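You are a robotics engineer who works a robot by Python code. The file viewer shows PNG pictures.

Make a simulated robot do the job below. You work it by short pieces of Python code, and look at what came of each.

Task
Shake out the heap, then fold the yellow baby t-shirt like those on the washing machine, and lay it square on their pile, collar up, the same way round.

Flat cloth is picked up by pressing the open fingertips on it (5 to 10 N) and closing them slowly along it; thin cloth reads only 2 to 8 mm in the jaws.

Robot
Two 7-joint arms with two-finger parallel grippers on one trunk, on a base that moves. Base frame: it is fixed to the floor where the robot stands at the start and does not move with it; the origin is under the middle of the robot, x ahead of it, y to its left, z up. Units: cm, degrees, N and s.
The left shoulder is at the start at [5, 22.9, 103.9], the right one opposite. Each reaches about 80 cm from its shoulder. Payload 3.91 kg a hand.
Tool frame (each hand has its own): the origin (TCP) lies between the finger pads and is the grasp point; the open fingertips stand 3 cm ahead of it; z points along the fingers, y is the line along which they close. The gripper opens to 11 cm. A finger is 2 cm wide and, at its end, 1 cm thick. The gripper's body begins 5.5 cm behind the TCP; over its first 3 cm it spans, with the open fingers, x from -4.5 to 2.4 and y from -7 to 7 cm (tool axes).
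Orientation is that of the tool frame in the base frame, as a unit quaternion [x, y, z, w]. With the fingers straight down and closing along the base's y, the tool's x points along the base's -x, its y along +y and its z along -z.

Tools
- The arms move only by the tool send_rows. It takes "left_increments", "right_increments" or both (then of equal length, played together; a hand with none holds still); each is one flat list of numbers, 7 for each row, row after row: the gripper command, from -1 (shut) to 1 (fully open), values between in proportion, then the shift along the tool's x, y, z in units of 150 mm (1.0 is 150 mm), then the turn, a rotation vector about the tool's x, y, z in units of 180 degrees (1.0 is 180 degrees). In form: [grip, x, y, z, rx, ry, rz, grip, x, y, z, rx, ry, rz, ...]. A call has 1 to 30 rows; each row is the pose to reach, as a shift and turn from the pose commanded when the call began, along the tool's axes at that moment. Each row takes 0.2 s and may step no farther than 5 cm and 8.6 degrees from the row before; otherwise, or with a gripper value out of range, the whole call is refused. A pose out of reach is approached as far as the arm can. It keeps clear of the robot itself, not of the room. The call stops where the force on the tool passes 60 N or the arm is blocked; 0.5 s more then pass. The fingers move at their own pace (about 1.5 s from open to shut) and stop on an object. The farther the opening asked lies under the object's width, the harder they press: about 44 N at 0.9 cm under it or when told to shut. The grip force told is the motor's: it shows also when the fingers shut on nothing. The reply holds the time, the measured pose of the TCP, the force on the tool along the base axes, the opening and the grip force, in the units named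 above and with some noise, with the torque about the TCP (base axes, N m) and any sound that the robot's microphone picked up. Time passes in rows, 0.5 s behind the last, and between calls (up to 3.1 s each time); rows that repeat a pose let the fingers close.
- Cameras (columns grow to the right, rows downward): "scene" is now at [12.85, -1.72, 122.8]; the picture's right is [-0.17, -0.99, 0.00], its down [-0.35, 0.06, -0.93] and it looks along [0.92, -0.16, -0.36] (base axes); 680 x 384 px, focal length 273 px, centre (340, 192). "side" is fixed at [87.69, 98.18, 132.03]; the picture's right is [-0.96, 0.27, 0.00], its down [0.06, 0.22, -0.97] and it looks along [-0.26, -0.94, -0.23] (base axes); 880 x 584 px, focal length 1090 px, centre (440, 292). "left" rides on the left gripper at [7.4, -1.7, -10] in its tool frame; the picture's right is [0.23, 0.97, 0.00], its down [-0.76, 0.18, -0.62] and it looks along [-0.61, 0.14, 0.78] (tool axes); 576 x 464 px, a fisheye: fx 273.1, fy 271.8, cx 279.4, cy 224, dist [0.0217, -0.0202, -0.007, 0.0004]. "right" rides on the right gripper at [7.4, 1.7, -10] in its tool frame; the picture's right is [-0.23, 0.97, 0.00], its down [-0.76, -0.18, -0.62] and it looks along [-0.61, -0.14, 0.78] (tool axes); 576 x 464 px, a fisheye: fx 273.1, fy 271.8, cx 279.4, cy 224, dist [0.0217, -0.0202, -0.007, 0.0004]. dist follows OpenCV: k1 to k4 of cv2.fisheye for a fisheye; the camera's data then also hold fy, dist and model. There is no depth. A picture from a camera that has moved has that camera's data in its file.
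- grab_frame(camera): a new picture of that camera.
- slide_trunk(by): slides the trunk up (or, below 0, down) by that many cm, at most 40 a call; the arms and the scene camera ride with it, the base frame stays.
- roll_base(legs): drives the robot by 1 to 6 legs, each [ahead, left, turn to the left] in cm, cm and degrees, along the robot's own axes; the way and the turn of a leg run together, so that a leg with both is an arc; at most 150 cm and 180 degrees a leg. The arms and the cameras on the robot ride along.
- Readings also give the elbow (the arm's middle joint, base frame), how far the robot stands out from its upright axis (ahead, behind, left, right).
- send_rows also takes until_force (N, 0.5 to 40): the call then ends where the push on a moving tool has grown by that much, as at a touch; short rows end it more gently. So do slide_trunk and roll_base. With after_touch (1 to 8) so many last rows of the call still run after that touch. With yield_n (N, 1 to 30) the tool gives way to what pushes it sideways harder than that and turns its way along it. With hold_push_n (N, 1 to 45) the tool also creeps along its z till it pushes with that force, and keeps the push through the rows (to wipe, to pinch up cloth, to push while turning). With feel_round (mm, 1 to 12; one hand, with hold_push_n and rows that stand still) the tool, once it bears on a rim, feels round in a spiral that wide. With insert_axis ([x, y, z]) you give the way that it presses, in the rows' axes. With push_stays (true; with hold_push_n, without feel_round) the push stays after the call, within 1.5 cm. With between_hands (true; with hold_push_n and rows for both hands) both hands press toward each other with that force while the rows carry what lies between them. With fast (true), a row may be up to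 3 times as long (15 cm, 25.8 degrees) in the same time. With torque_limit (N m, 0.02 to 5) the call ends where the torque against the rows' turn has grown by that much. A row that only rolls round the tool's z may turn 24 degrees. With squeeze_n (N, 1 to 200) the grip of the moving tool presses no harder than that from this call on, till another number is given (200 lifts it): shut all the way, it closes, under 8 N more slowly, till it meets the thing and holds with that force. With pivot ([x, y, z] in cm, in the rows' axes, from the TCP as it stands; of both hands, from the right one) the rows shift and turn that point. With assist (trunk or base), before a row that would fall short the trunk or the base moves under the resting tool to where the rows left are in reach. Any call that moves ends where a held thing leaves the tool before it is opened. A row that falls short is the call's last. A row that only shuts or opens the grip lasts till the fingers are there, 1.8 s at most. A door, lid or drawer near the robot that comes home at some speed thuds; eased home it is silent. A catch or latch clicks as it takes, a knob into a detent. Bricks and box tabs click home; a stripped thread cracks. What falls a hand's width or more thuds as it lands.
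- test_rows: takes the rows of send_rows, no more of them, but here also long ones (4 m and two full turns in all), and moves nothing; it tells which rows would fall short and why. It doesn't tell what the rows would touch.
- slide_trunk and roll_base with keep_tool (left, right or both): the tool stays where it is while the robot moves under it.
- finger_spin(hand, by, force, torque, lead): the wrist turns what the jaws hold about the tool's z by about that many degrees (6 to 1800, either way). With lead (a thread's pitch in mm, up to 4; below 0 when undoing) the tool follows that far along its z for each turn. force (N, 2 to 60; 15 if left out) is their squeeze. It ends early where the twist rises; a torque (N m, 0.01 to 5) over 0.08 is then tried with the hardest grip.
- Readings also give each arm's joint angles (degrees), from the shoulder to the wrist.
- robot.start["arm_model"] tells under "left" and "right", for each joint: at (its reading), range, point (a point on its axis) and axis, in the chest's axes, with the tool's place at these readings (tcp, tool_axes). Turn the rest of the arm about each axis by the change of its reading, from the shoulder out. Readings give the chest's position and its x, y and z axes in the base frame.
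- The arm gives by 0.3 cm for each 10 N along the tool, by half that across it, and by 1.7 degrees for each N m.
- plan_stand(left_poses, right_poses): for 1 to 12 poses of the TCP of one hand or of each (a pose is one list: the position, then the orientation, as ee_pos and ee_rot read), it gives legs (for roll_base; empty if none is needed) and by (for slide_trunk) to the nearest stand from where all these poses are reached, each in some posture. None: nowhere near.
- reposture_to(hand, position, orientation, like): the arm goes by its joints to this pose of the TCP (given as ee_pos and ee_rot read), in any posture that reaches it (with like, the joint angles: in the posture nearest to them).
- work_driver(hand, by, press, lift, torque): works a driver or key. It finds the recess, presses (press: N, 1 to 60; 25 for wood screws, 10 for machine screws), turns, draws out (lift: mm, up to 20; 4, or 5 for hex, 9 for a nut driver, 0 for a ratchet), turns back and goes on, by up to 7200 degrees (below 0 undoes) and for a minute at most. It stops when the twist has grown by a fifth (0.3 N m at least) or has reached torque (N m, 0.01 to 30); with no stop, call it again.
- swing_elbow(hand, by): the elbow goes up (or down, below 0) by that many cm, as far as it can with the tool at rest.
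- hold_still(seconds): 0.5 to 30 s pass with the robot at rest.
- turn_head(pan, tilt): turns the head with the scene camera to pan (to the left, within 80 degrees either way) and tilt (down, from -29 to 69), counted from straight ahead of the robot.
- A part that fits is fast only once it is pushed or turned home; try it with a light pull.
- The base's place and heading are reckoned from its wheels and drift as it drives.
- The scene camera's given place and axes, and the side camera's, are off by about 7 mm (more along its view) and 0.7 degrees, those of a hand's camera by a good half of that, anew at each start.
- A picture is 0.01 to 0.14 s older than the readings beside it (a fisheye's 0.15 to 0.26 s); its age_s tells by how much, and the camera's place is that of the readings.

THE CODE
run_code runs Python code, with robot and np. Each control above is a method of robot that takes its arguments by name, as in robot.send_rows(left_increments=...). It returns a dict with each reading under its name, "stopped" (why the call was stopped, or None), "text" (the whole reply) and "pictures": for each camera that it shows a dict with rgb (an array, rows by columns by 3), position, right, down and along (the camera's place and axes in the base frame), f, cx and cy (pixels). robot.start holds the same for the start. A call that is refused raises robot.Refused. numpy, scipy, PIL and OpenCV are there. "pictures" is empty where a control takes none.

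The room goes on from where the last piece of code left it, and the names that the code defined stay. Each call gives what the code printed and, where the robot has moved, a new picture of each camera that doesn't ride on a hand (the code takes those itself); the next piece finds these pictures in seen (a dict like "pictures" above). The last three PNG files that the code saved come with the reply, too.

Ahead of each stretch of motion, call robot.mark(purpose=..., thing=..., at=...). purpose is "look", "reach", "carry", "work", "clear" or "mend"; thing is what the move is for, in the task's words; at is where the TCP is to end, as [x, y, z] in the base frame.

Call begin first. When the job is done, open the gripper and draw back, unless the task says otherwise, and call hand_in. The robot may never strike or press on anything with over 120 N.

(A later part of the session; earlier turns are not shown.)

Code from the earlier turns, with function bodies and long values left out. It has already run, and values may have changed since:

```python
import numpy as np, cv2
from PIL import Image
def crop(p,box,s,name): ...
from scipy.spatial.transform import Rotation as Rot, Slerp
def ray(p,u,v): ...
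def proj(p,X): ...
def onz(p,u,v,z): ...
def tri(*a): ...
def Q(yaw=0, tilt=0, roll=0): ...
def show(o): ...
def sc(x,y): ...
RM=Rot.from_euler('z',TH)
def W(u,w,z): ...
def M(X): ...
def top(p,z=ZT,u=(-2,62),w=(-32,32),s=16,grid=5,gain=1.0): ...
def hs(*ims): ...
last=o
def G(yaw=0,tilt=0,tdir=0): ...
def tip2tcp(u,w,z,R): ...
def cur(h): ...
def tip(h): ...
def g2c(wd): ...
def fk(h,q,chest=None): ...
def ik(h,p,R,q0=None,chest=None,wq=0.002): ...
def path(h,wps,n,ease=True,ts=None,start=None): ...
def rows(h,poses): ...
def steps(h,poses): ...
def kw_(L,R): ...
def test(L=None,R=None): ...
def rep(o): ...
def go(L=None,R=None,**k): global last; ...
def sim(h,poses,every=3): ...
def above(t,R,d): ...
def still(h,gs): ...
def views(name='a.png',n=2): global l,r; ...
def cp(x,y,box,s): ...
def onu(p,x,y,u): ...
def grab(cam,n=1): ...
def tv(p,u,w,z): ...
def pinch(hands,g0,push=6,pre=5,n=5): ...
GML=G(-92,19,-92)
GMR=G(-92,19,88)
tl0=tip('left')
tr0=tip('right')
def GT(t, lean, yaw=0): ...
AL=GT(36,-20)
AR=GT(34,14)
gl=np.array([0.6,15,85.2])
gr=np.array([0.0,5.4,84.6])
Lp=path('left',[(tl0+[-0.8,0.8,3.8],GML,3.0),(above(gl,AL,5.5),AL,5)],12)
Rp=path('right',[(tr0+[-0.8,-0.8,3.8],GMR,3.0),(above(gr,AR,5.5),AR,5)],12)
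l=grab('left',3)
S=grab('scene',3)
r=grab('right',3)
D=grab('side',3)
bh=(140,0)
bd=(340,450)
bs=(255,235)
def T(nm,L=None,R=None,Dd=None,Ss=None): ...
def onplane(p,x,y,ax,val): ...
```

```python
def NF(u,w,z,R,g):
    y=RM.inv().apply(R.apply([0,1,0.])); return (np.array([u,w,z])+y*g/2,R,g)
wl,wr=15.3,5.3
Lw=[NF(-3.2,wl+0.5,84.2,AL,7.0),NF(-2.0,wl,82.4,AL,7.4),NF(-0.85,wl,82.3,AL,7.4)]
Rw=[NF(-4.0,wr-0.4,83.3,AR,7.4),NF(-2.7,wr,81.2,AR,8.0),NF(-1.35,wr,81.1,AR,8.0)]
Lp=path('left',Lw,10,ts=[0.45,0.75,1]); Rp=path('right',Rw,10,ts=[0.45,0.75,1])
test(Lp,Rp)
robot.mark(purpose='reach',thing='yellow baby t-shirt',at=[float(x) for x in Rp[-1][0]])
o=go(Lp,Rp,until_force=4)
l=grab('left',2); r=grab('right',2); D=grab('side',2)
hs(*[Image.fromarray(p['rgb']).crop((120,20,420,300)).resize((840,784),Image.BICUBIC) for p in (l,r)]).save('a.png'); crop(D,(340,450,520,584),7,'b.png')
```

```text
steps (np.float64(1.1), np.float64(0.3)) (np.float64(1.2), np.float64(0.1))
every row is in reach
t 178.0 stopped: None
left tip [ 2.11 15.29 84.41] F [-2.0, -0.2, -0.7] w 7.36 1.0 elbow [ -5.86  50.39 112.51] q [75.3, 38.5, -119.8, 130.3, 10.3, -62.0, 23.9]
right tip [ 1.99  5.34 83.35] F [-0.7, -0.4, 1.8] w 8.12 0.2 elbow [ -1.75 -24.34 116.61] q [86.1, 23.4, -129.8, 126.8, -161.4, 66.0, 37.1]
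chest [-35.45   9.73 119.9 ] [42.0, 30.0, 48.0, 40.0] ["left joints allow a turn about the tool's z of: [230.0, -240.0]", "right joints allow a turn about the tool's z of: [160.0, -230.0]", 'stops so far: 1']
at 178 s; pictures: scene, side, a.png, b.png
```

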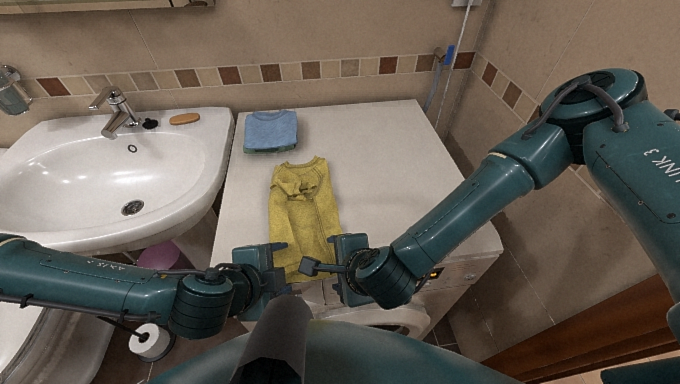

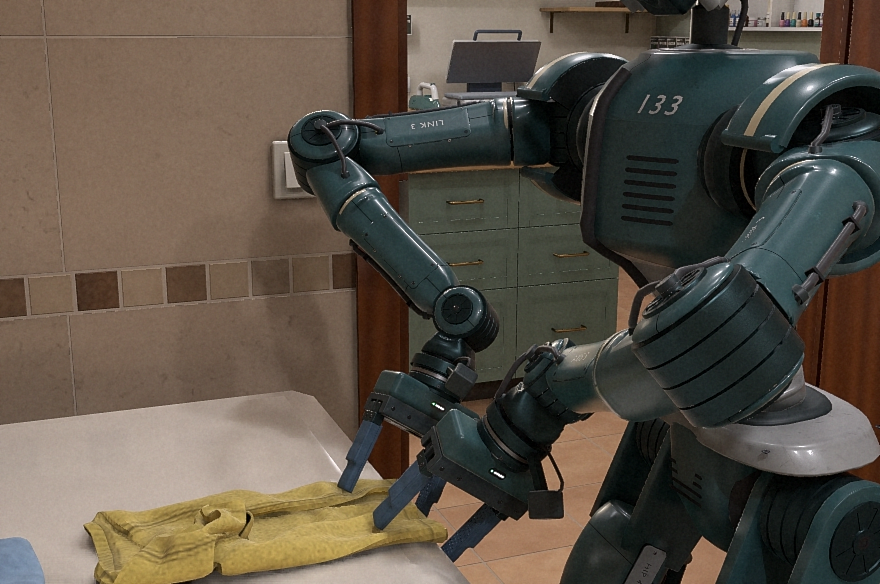

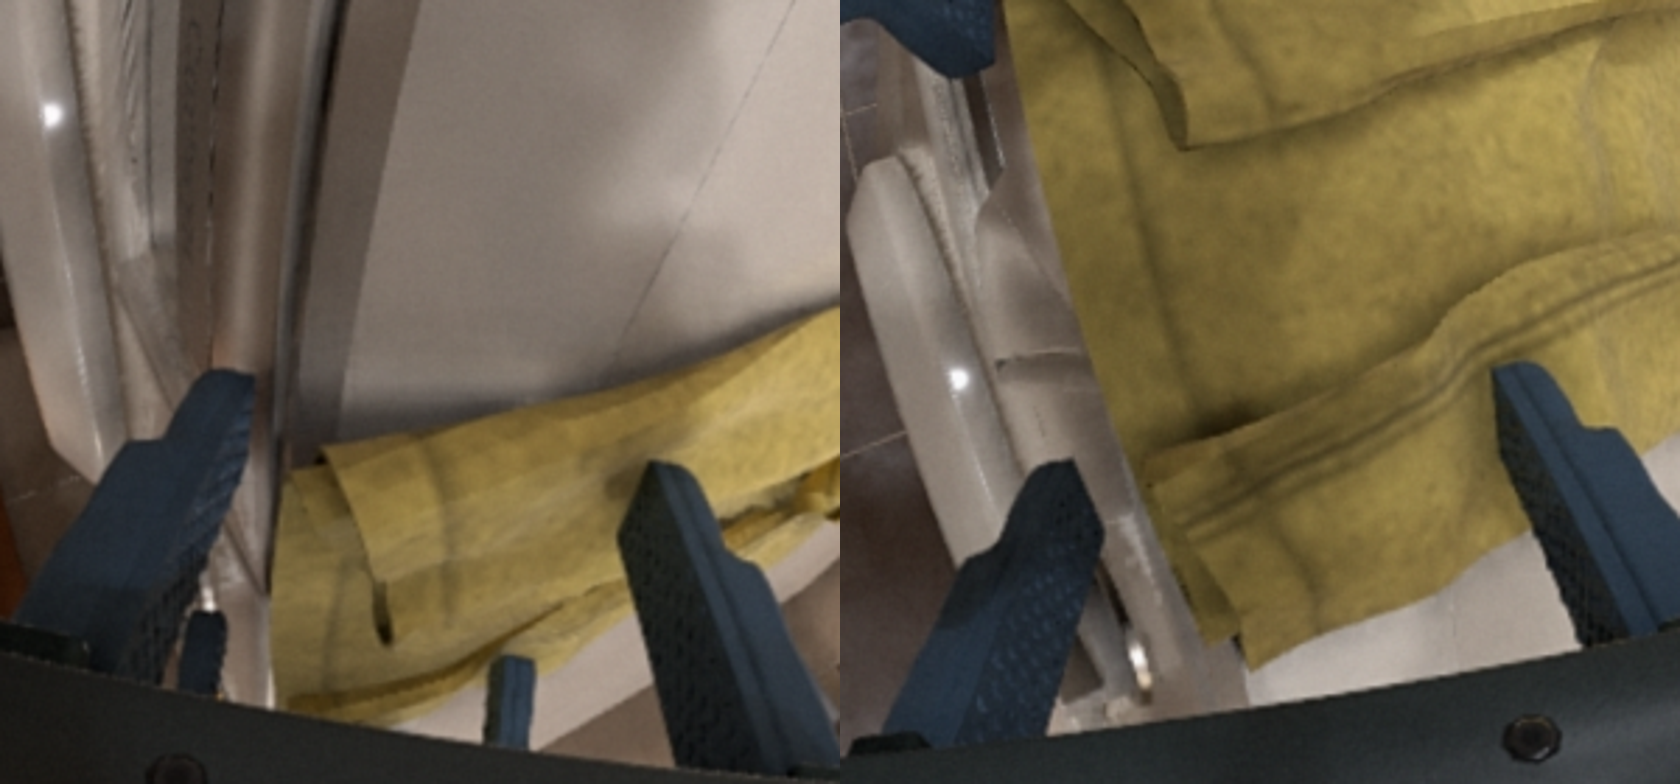

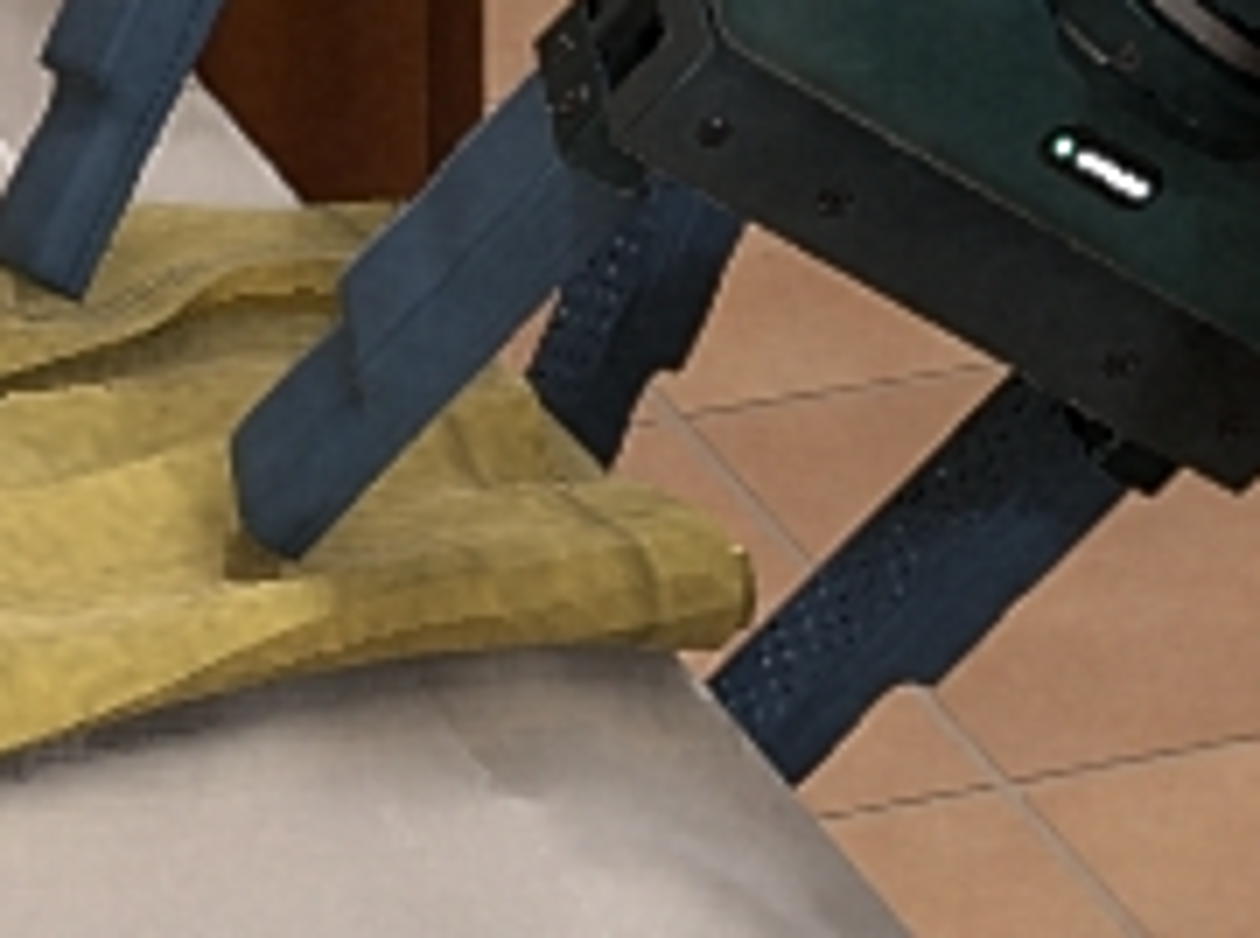

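```python
Lw=[NF(-1.1,wl,81.8,AL,7.4),NF(-2.7,wl,81.65,AL,7.4),NF(-2.7,wl,81.7,AL,10.3),NF(-1.35,wl,81.7,AL,10.3)]
Rw=[NF(-1.45,wr,81.0,AR,8.1),NF(-2.8,wr,80.95,AR,8.1),NF(-2.8,wr,80.9,AR,10.8),NF(-1.9,wr,80.6,AR,10.8)]
ts=[0.12,0.42,0.75,1]
Lp=path('left',Lw,16,ts=ts,ease=False); Rp=path('right',Rw,16,ts=ts,ease=False)
test(Lp,Rp)
robot.mark(purpose='mend',thing='yellow baby t-shirt',at=[float(x) for x in Rp[-1][0]])
o=go(Lp,Rp)
l=grab('left',2); r=grab('right',2); D=grab('side',2)
hs(*[Image.fromarray(p['rgb']).crop((100,20,400,300)).resize((840,784),Image.BICUBIC) for p in (l,r)]).save('a.png'); crop(D,(340,450,520,584),7,'b.png')
```

```text
steps (np.float64(0.4), np.float64(0.1)) (np.float64(0.4), np.float64(0.1))
every row is in reach
t 181.6 stopped: None
left tip [ 2.84 15.32 84.76] F [-0.5, 0.1, -0.6] w 10.31 0.1 elbow [ -5.68  50.28 113.01] q [76.6, 38.4, -119.7, 129.8, 11.8, -61.5, 23.3]
right tip [ 2.61  5.34 83.59] F [-0.1, -0.6, 0.6] w 10.79 0.0 elbow [ -1.87 -24.63 116.81] q [86.4, 24.0, -129.0, 126.2, -160.4, 65.1, 35.9]
chest [-35.42   9.72 119.88] [43.0, 30.0, 48.0, 41.0] ["left joints allow a turn about the tool's z of: [230.0, -240.0]", "right joints allow a turn about the tool's z of: [170.0, -230.0]", 'stops so far: 1']
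at 182 s; pictures: scene, side, a.png, b.png
```

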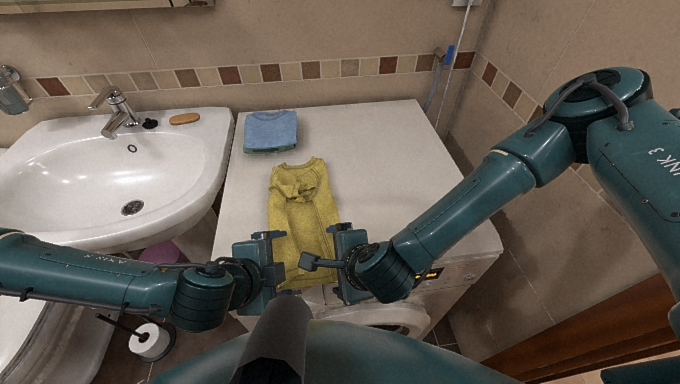

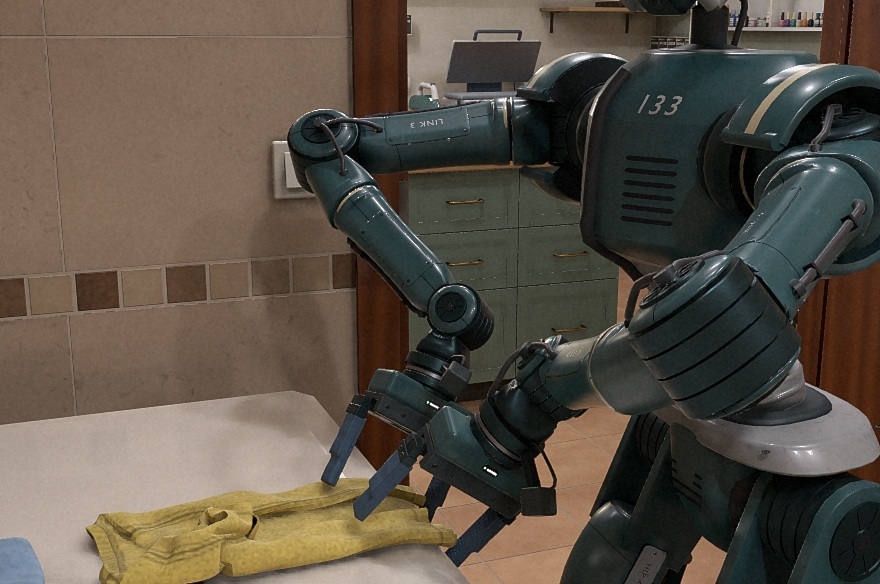

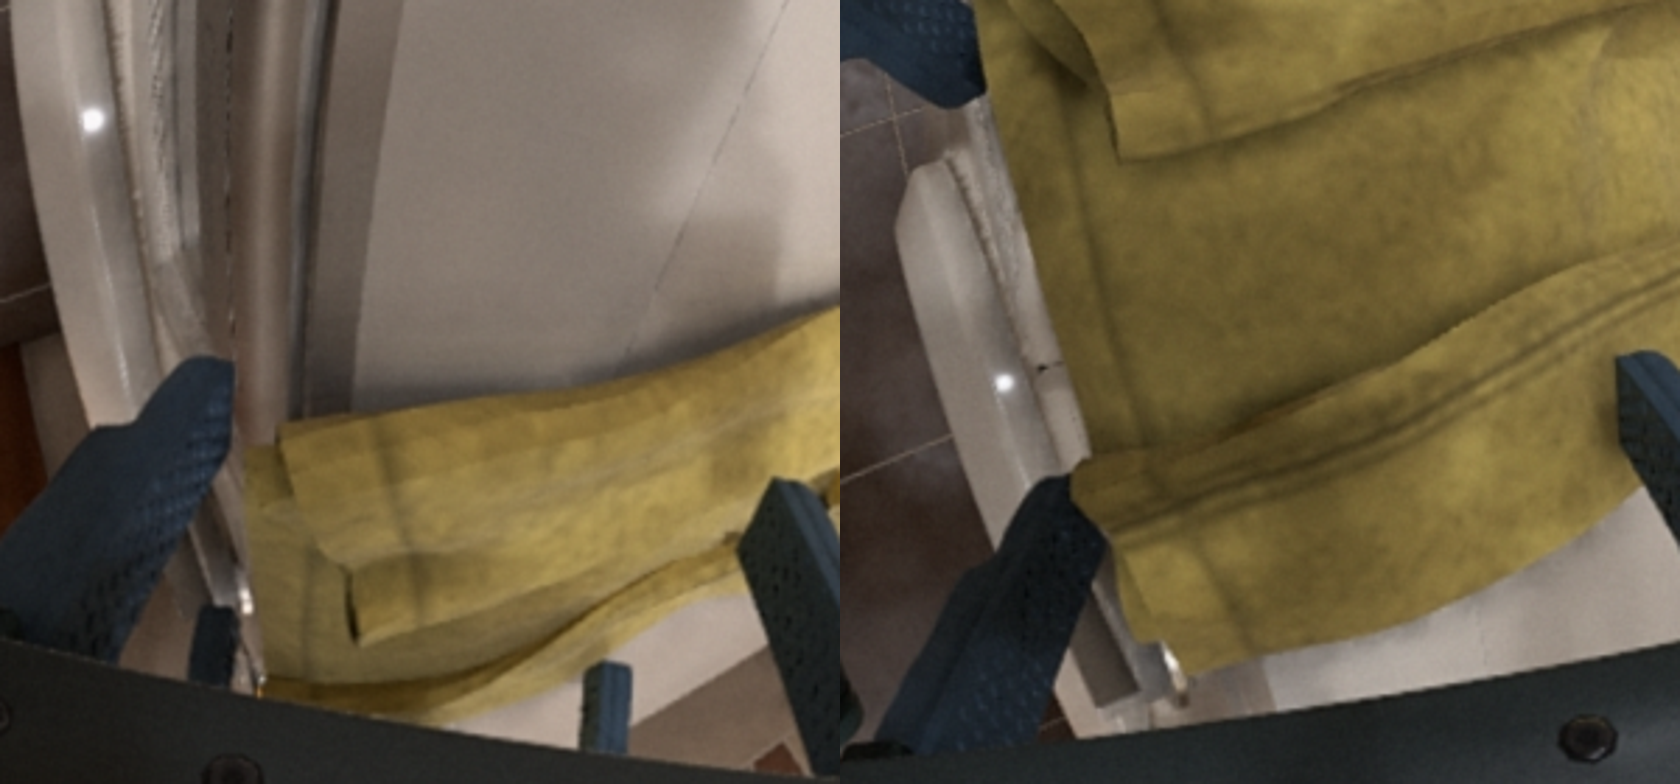

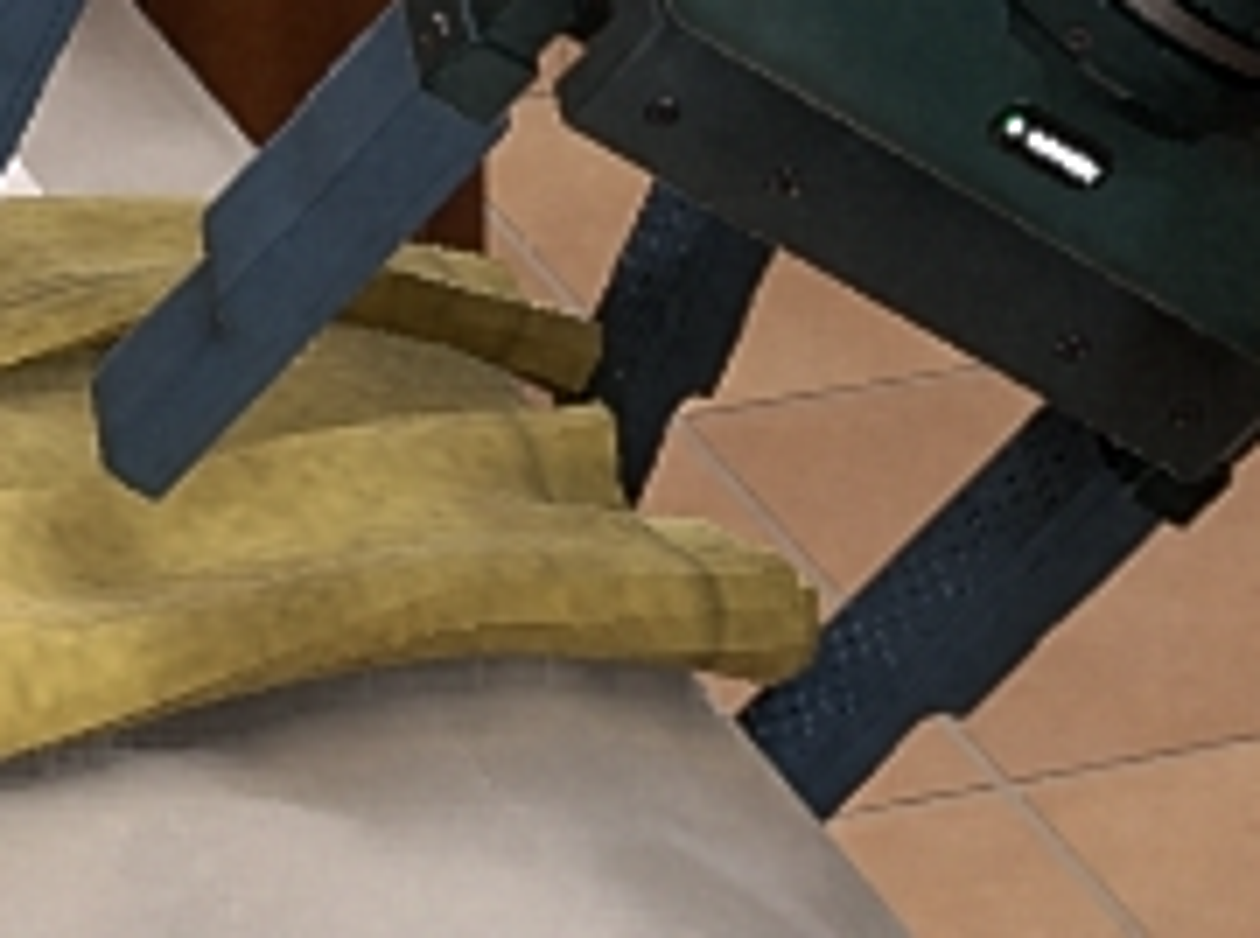

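```python
sh=840/300; bh=(100,20)
def T2(nm,L=None,R=None,Dd=None):
    A=[]
    if L: A.append((l,*cp(*L,bh,sh)))
    if R: A.append((r,*cp(R[0]-840,R[1],bh,sh)))
    if Dd: A.append((D,*cp(*Dd,(340,450),7)))
    X,e=tri(*A); print(nm,M(X),e); return X
a=T2('L base',(247,447),None,(778,680)); T2('L foldtop',(280,425),None,(817,595)); T2('L flap in',(355,640),(1120,160),(605,408))
b=T2('R flap in',(258,682),(1080,462),(590,388)); T2('R outer',None,(1185,675),(500,265))
for h,X in (('left',a),('right',b)):
    p,R=cur(h); print(h,'tool coords',R.inv().apply(X-p),'pad y',-last[h+'_gripper_width']/2)
for h,p_ in (('left',l),('right',r)):
    p,R=cur(h); g=last[h+'_gripper_width']/2
    print(h,[( (proj(p_,p+R.apply([x,-g,z]))-np.array(bh)+.5)*sh).round(0) for x,z in ((1,3),(-1,3),(1,1),(-1,1))])
```

```text
L base [-1.76 16.08 83.34] [0.11, 0.11]
L foldtop [-1.62 18.22 85.28] [0.46, 0.46]
L flap in [-0.75 11.55 85.63] [0.21, 0.1, 0.16]
R flap in [-2.37  7.12 83.81] [0.07, 0.06, 0.03]
R outer [-2.14  3.14 84.34] [0.26, 0.26]
left tool coords [ 0.16 -4.55  1.27] pad y -5.155
right tool coords [ 2.44 -4.    0.55] pad y -5.395
left [array([249., 366.]), array([243., 454.]), array([216., 413.]), array([214., 509.])]
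right [array([240., 476.]), array([276., 551.]), array([210., 533.]), array([254., 612.])]
at 182 s; pictures: none, as the robot has not moved
```

```python
Lw=[NF(-0.95,wl,81.8,AL,10.3),NF(-0.85,wl,84.3,AL,7.5),NF(-0.3,wl,86.0,AL,4.0),NF(-0.2,wl,86.2,AL,0)]
Rw=[NF(-1.0,wr,80.7,AR,10.8),NF(-0.9,wr,83.6,AR,7.5),NF(-0.3,wr,85.4,AR,4.0),NF(-0.2,wr,85.6,AR,0)]
ts=[0.14,0.42,0.68,1]
Lp=path('left',Lw,15,ts=ts,ease=False); Rp=path('right',Rw,15,ts=ts,ease=False)
Lp+=[Lp[-1]]; Rp+=[Rp[-1]]
test(Lp,Rp)
robot.mark(purpose='work',thing='yellow baby t-shirt',at=[float(x) for x in Rp[-1][0]])
o=go(Lp,Rp)
l=grab('left',2); r=grab('right',2); D=grab('side',2)
hs(*[Image.fromarray(p['rgb']).crop((170,40,410,270)).resize((840,805),Image.BICUBIC) for p in (l,r)]).save('a.png'); crop(D,(340,450,520,584),7,'b.png')
```

```text
steps (np.float64(0.6), np.float64(0.2)) (np.float64(0.7), np.float64(0.0))
every row is in reach
t 185.1 stopped: None
left tip [-0.18 15.22 86.26] F [-0.3, 0.4, -0.1] w 0.4 34.7 elbow [ -5.85  50.49 112.88] q [76.3, 38.7, -119.9, 136.2, 10.8, -67.2, 25.4]
right tip [-0.2   5.29 85.59] F [0.0, -0.6, 0.7] w 0.49 6.9 elbow [ -1.77 -24.55 117.3 ] q [87.4, 24.0, -128.3, 132.9, -159.9, 70.9, 38.0]
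chest [-35.43   9.72 119.83] [41.0, 30.0, 48.0, 40.0] ["left joints allow a turn about the tool's z of: [230.0, -230.0]", "right joints allow a turn about the tool's z of: [160.0, -240.0]", 'stops so far: 1']
at 185 s; pictures: scene, side, a.png, b.png
```

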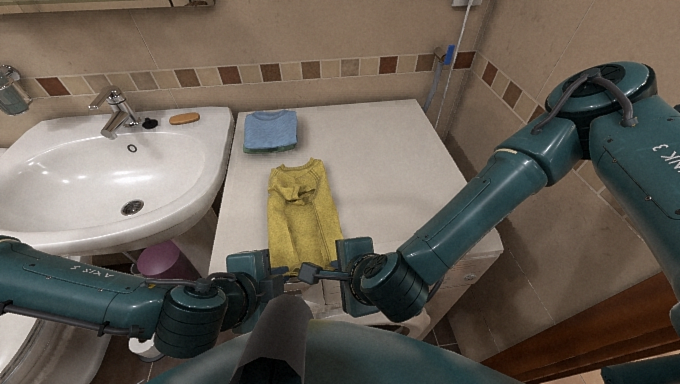

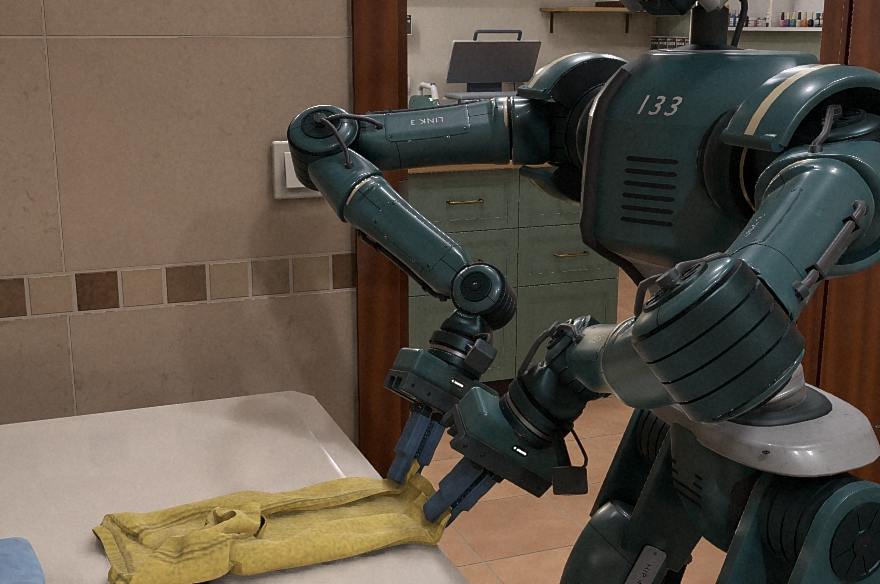

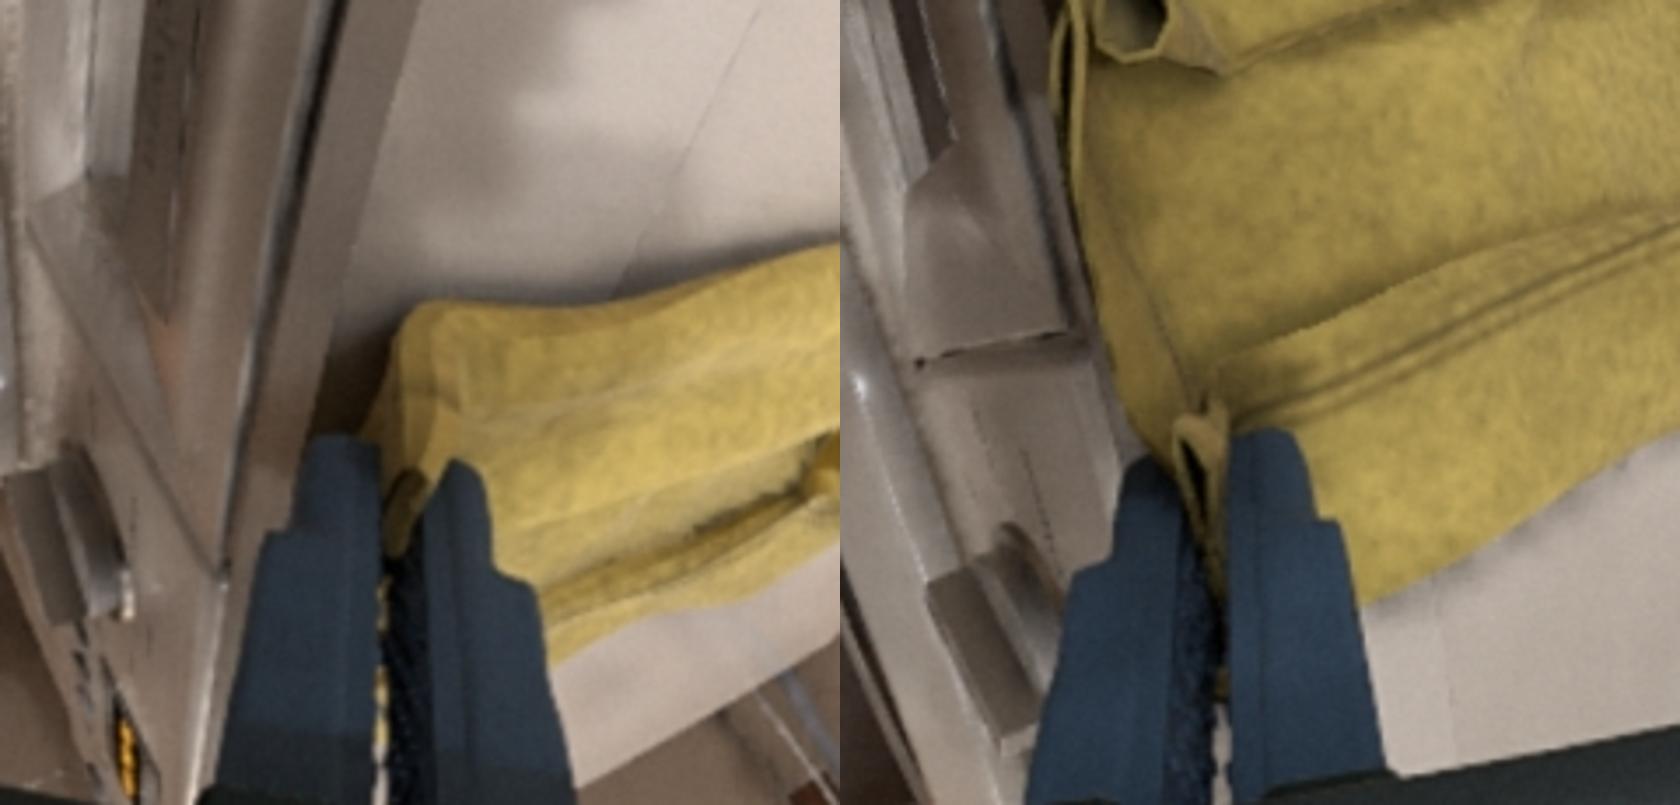

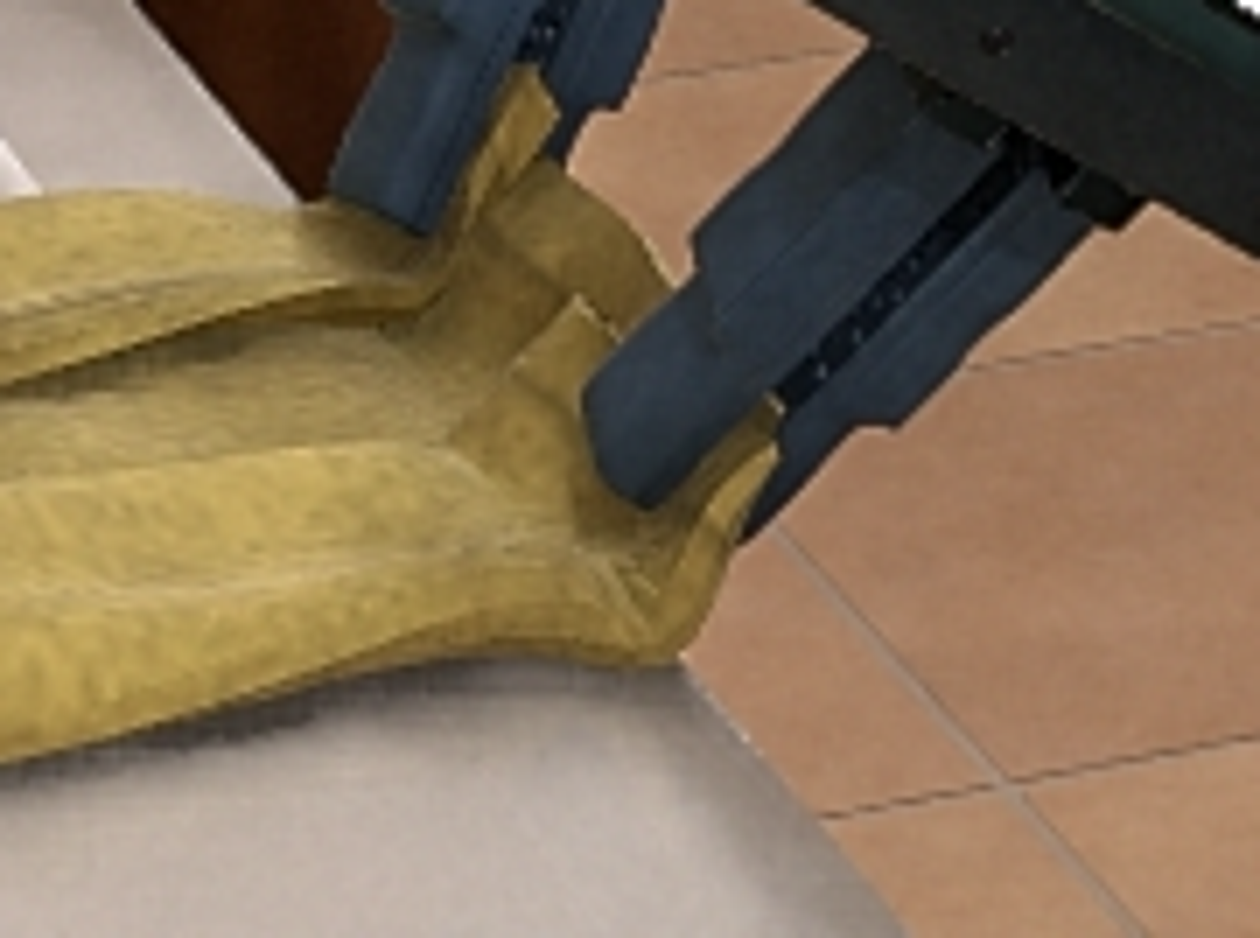

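```python
ML=GT(0,-19); MR=GT(0,15)
Lw=[((2,15.3,90.3),GT(30,-20),0),((6.5,15.3,95.5),GT(18,-20),0),((11.5,15.4,99.0),GT(6,-19),0),((15,15.4,99.6),ML,0)]
Rw=[((2,5.3,89.8),GT(29,14),0),((6.5,5.3,95.0),GT(18,14),0),((11.5,5.4,98.5),GT(6,15),0),((15,5.4,99.1),MR,0)]
ts=[0.22,0.53,0.83,1]
Lp=path('left',Lw,14,ts=ts); Rp=path('right',Rw,14,ts=ts)
test(Lp,Rp)
robot.mark(purpose='work',thing='yellow baby t-shirt',at=[float(x) for x in Rp[-1][0]])
o=go(Lp,Rp)
l=grab('left',2); r=grab('right',2); D=grab('side',2); S=grab('scene',2)
hs(top(l,86,(5,38),(-3,25),24,gain=1.15),top(r,86,(5,38),(-3,25),24,gain=1.15)).save('a.png'); crop(D,(50,360,350,584),4,'b.png')
```

```text
steps (np.float64(2.2), np.float64(3.6)) (np.float64(2.2), np.float64(3.6))
every row is in reach
t 188.5 stopped: None
left tip [14.98 15.41 99.59] F [0.1, 0.0, -0.1] w 0.4 35.2 elbow [ -2.86  46.44 124.39] q [100.6, 30.4, -103.9, 89.1, 110.0, -66.1, -36.1]
right tip [14.95  5.47 99.06] F [0.1, -0.8, 0.2] w 0.48 6.0 elbow [ -2.34 -24.08 126.7 ] q [105.1, 23.6, -110.8, 86.3, -66.3, 64.0, -35.1]
chest [-35.42   9.69 119.73] [56.0, 30.0, 44.0, 40.0] ["left joints allow a turn about the tool's z of: [140.0, -230.0]", "right joints allow a turn about the tool's z of: [230.0, -140.0]", 'stops so far: 1']
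at 189 s; pictures: scene, side, a.png, b.png
```

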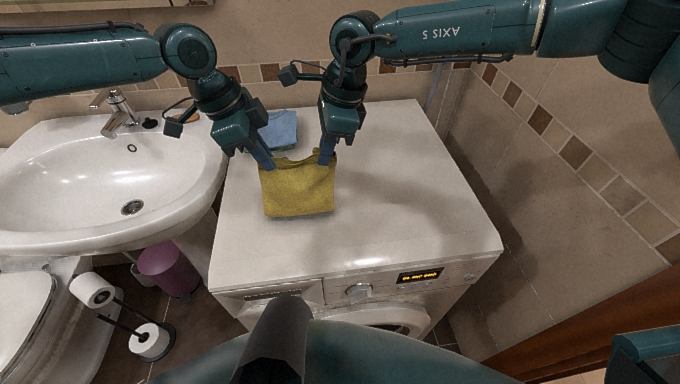

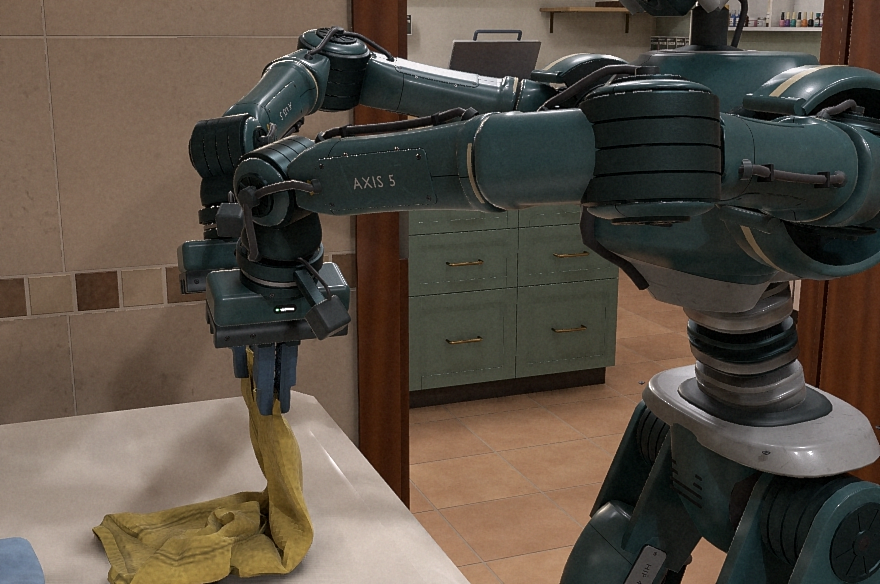

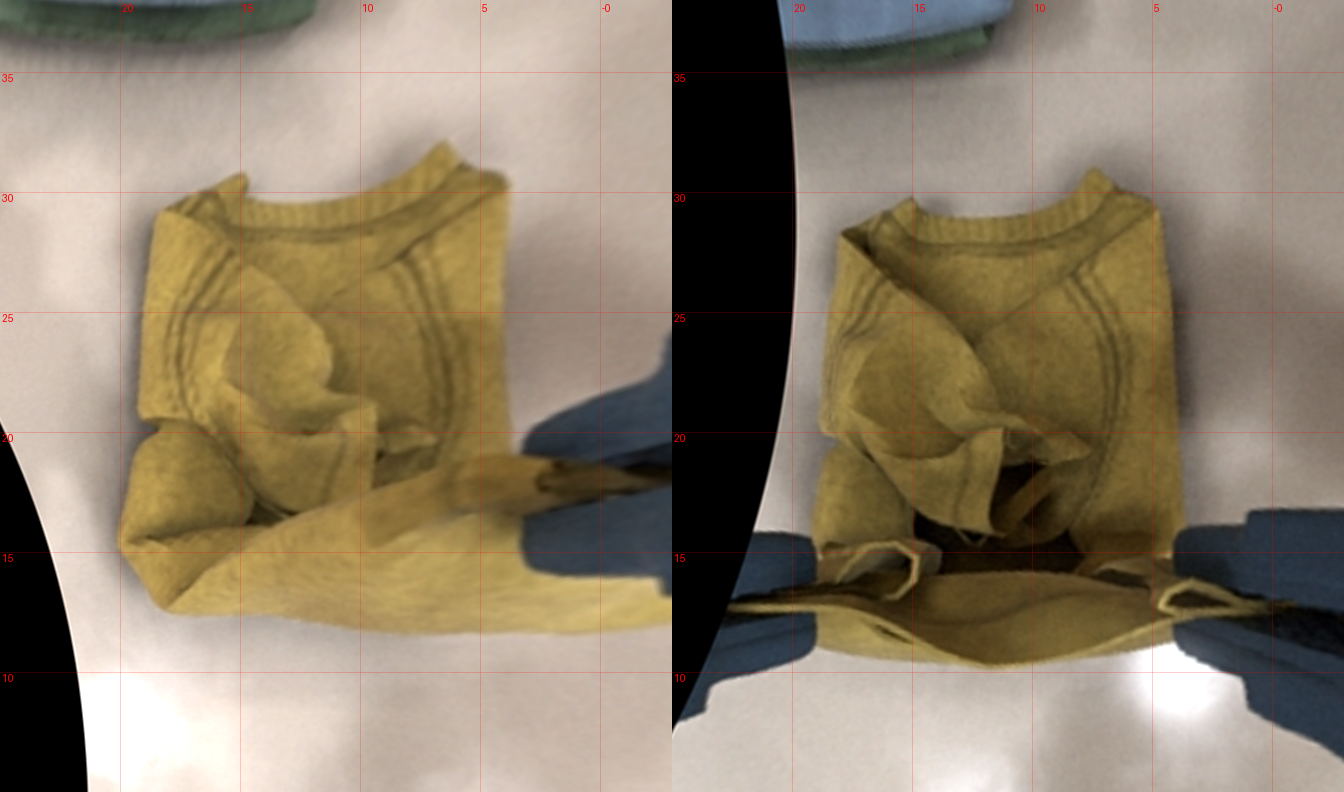

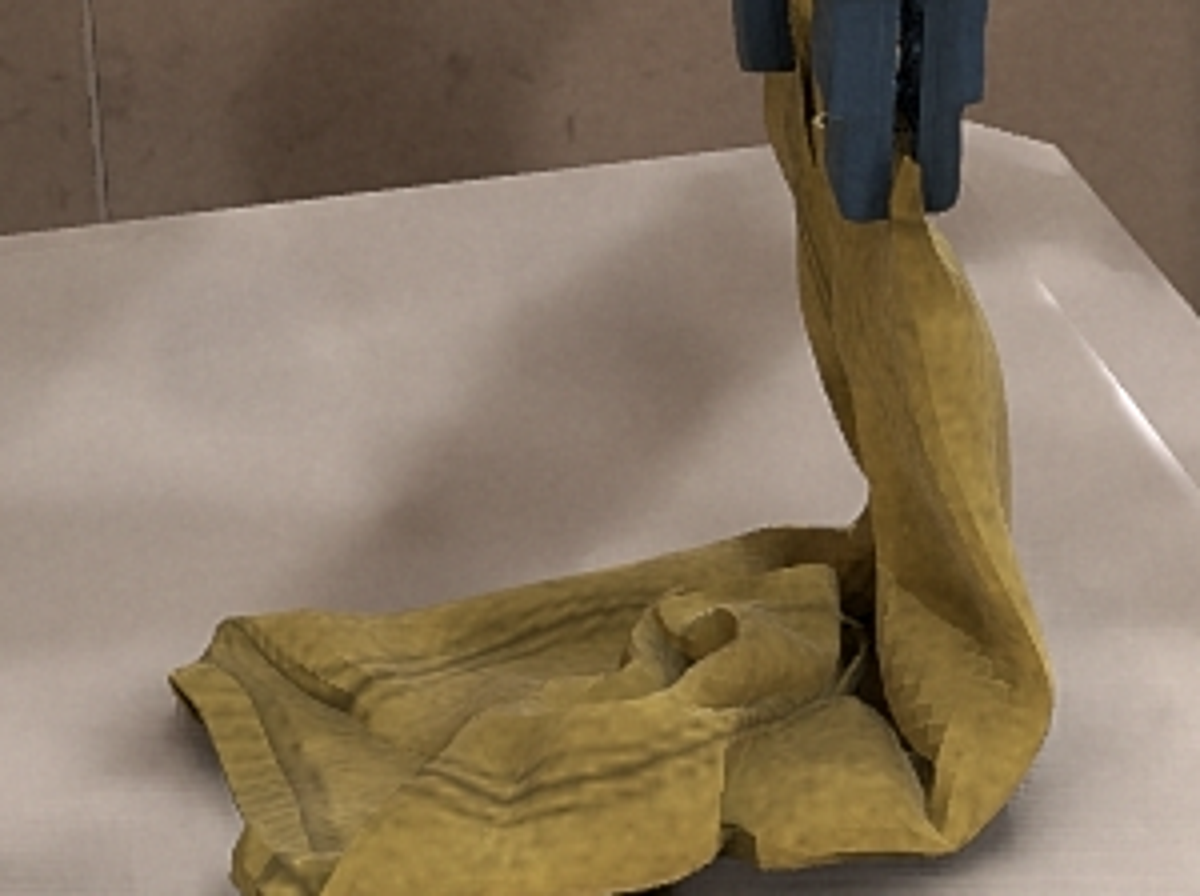

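```python
Lw=[((20,15.9,97.5),ML,0),((24.5,16.2,92.8),ML,0),((26.2,16.2,88.6),ML,0)]
Rw=[((20.2,6.0,97.0),MR,0),((24.9,6.3,92.2),MR,0),((26.8,6.3,87.8),MR,0)]
ts=[0.33,0.72,1]
Lp=path('left',Lw,12,ts=ts); Rp=path('right',Rw,12,ts=ts)
test(Lp,Rp)
robot.mark(purpose='work',thing='yellow baby t-shirt',at=[float(x) for x in Rp[-1][0]])
o=go(Lp,Rp)
l=grab('left',2); r=grab('right',2); D=grab('side',2); S=grab('scene',3)
hs(top(S,87,(5,38),(-3,25),20,gain=1.15),top(l,86.5,(5,38),(-3,25),20,gain=1.15),top(r,86.5,(5,38),(-3,25),20,gain=1.15)).save('a.png'); crop(D,(50,440,350,584),4,'b.png')
```

```text
steps (np.float64(1.8), np.float64(0.2)) (np.float64(1.9), np.float64(0.1))
every row is in reach
t 191.3 stopped: None
left tip [26.18 16.21 88.6 ] F [0.0, 0.0, 0.0] w 0.4 34.5 elbow [  0.18  37.19 116.  ] q [83.2, 12.5, -100.4, 43.8, 111.4, -67.5, -63.2]
right tip [26.75  6.28 87.79] F [0.1, -0.8, 0.3] w 0.48 6.3 elbow [  0.11 -11.37 115.9 ] q [83.5, -0.2, -107.2, 28.6, -63.7, 69.9, -66.4]
chest [-35.42   9.73 119.98] [68.0, 30.0, 34.0, 30.0] ["left joints allow a turn about the tool's z of: [110.0, -240.0]", "right joints allow a turn about the tool's z of: [240.0, -100.0]", 'stops so far: 1']
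at 191 s; pictures: scene, side, a.png, b.png
```

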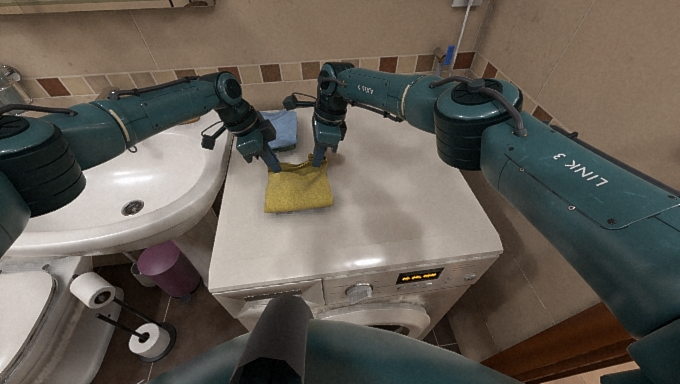

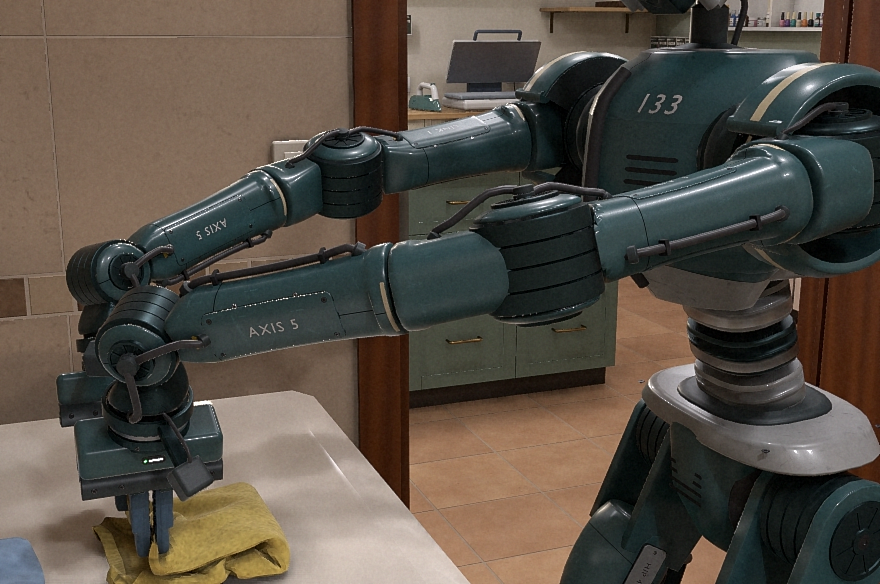

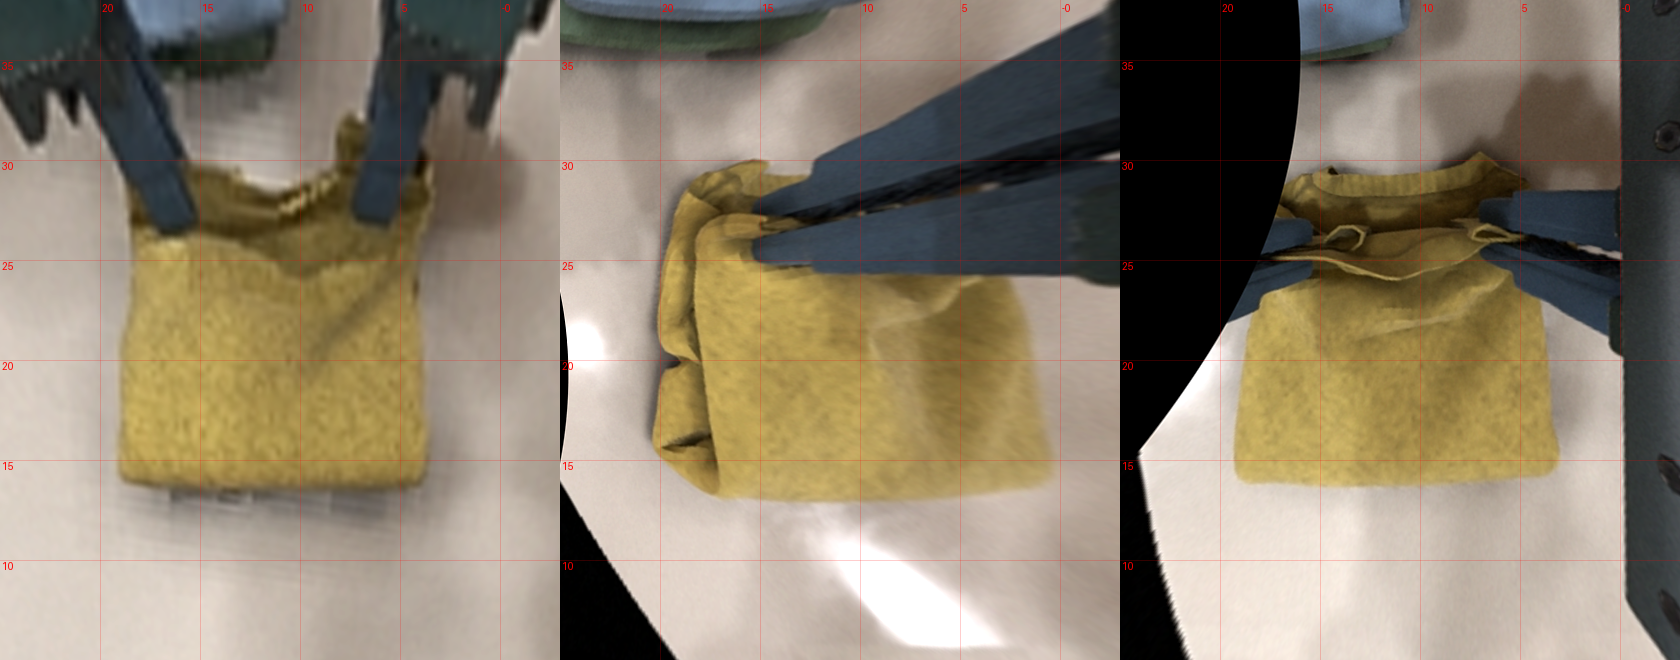

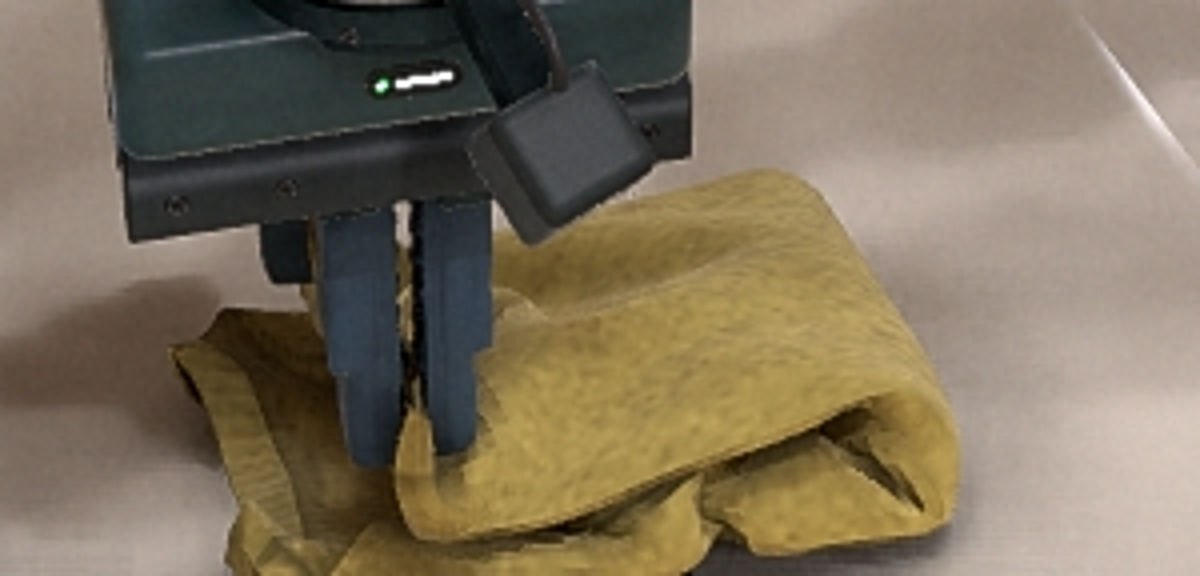

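```python
import inspect
ps=grab('scene',4); pd=grab('side',4); pl=grab('left',3); pr=grab('right',3)
from PIL import Image
Image.fromarray(ps['rgb'].astype(np.uint8)).resize((1360,768),Image.LANCZOS).save('a.png')
Image.fromarray(pd['rgb'].astype(np.uint8)).save('b.png')
hs(Image.fromarray(pl['rgb'].astype(np.uint8)),Image.fromarray(pr['rgb'].astype(np.uint8))).save('c.png')
print(tip('left'),tip('right'))
print(last['text'])
```

```text
[26.18 16.21 88.6 ] [26.75  6.28 87.79]
clock: 191.3
left_ee_pos: [88.13, 9.84, 91.43]
left_ee_rot: [0.658, 0.735, -0.111, 0.124]
left_ft_force: [0.0, 0.0, 0.0]
left_ft_torque: [0.0, -0.04, -0.01]
left_gripper_width: 0.4
left_grip_force: 34.5
left_joint angles: [83.2, 12.5, -100.4, 43.8, 111.4, -67.5, -63.2]
left_elbow: [60.19, 27.0, 116.0]
right_ee_pos: [89.95, -1.73, 90.69]
right_ee_rot: [0.663, 0.738, 0.085, -0.099]
right_ft_force: [0.1, -0.8, 0.3]
right_ft_torque: [0.08, 0.01, 0.02]
right_gripper_width: 0.48
right_grip_force: 6.3
right_joint angles: [83.5, -0.2, -107.2, 28.6, -63.7, 69.9, -66.4]
right_elbow: [65.2, -21.3, 115.9]
left joints allow a turn about the tool's z of: [110.0, -240.0]
right joints allow a turn about the tool's z of: [240.0, -100.0]
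trunk travel left (down, up): [-41.9, 8.4]
robot x, y, heading: [27.15, -3.78, 5.9]
stands out: [68.0, 30.0, 34.0, 30.0]
chest position: [27.66, -4.03, 119.98]
chest axes: [[0.9952, 0.0978, 0.0], [-0.0978, 0.9952, 0.0], [0.0, 0.0, 1.0]]
head pan, tilt: [-8.1, 48.0]
stops so far: 1
at 191 s; pictures: a.png, b.png, c.png
```

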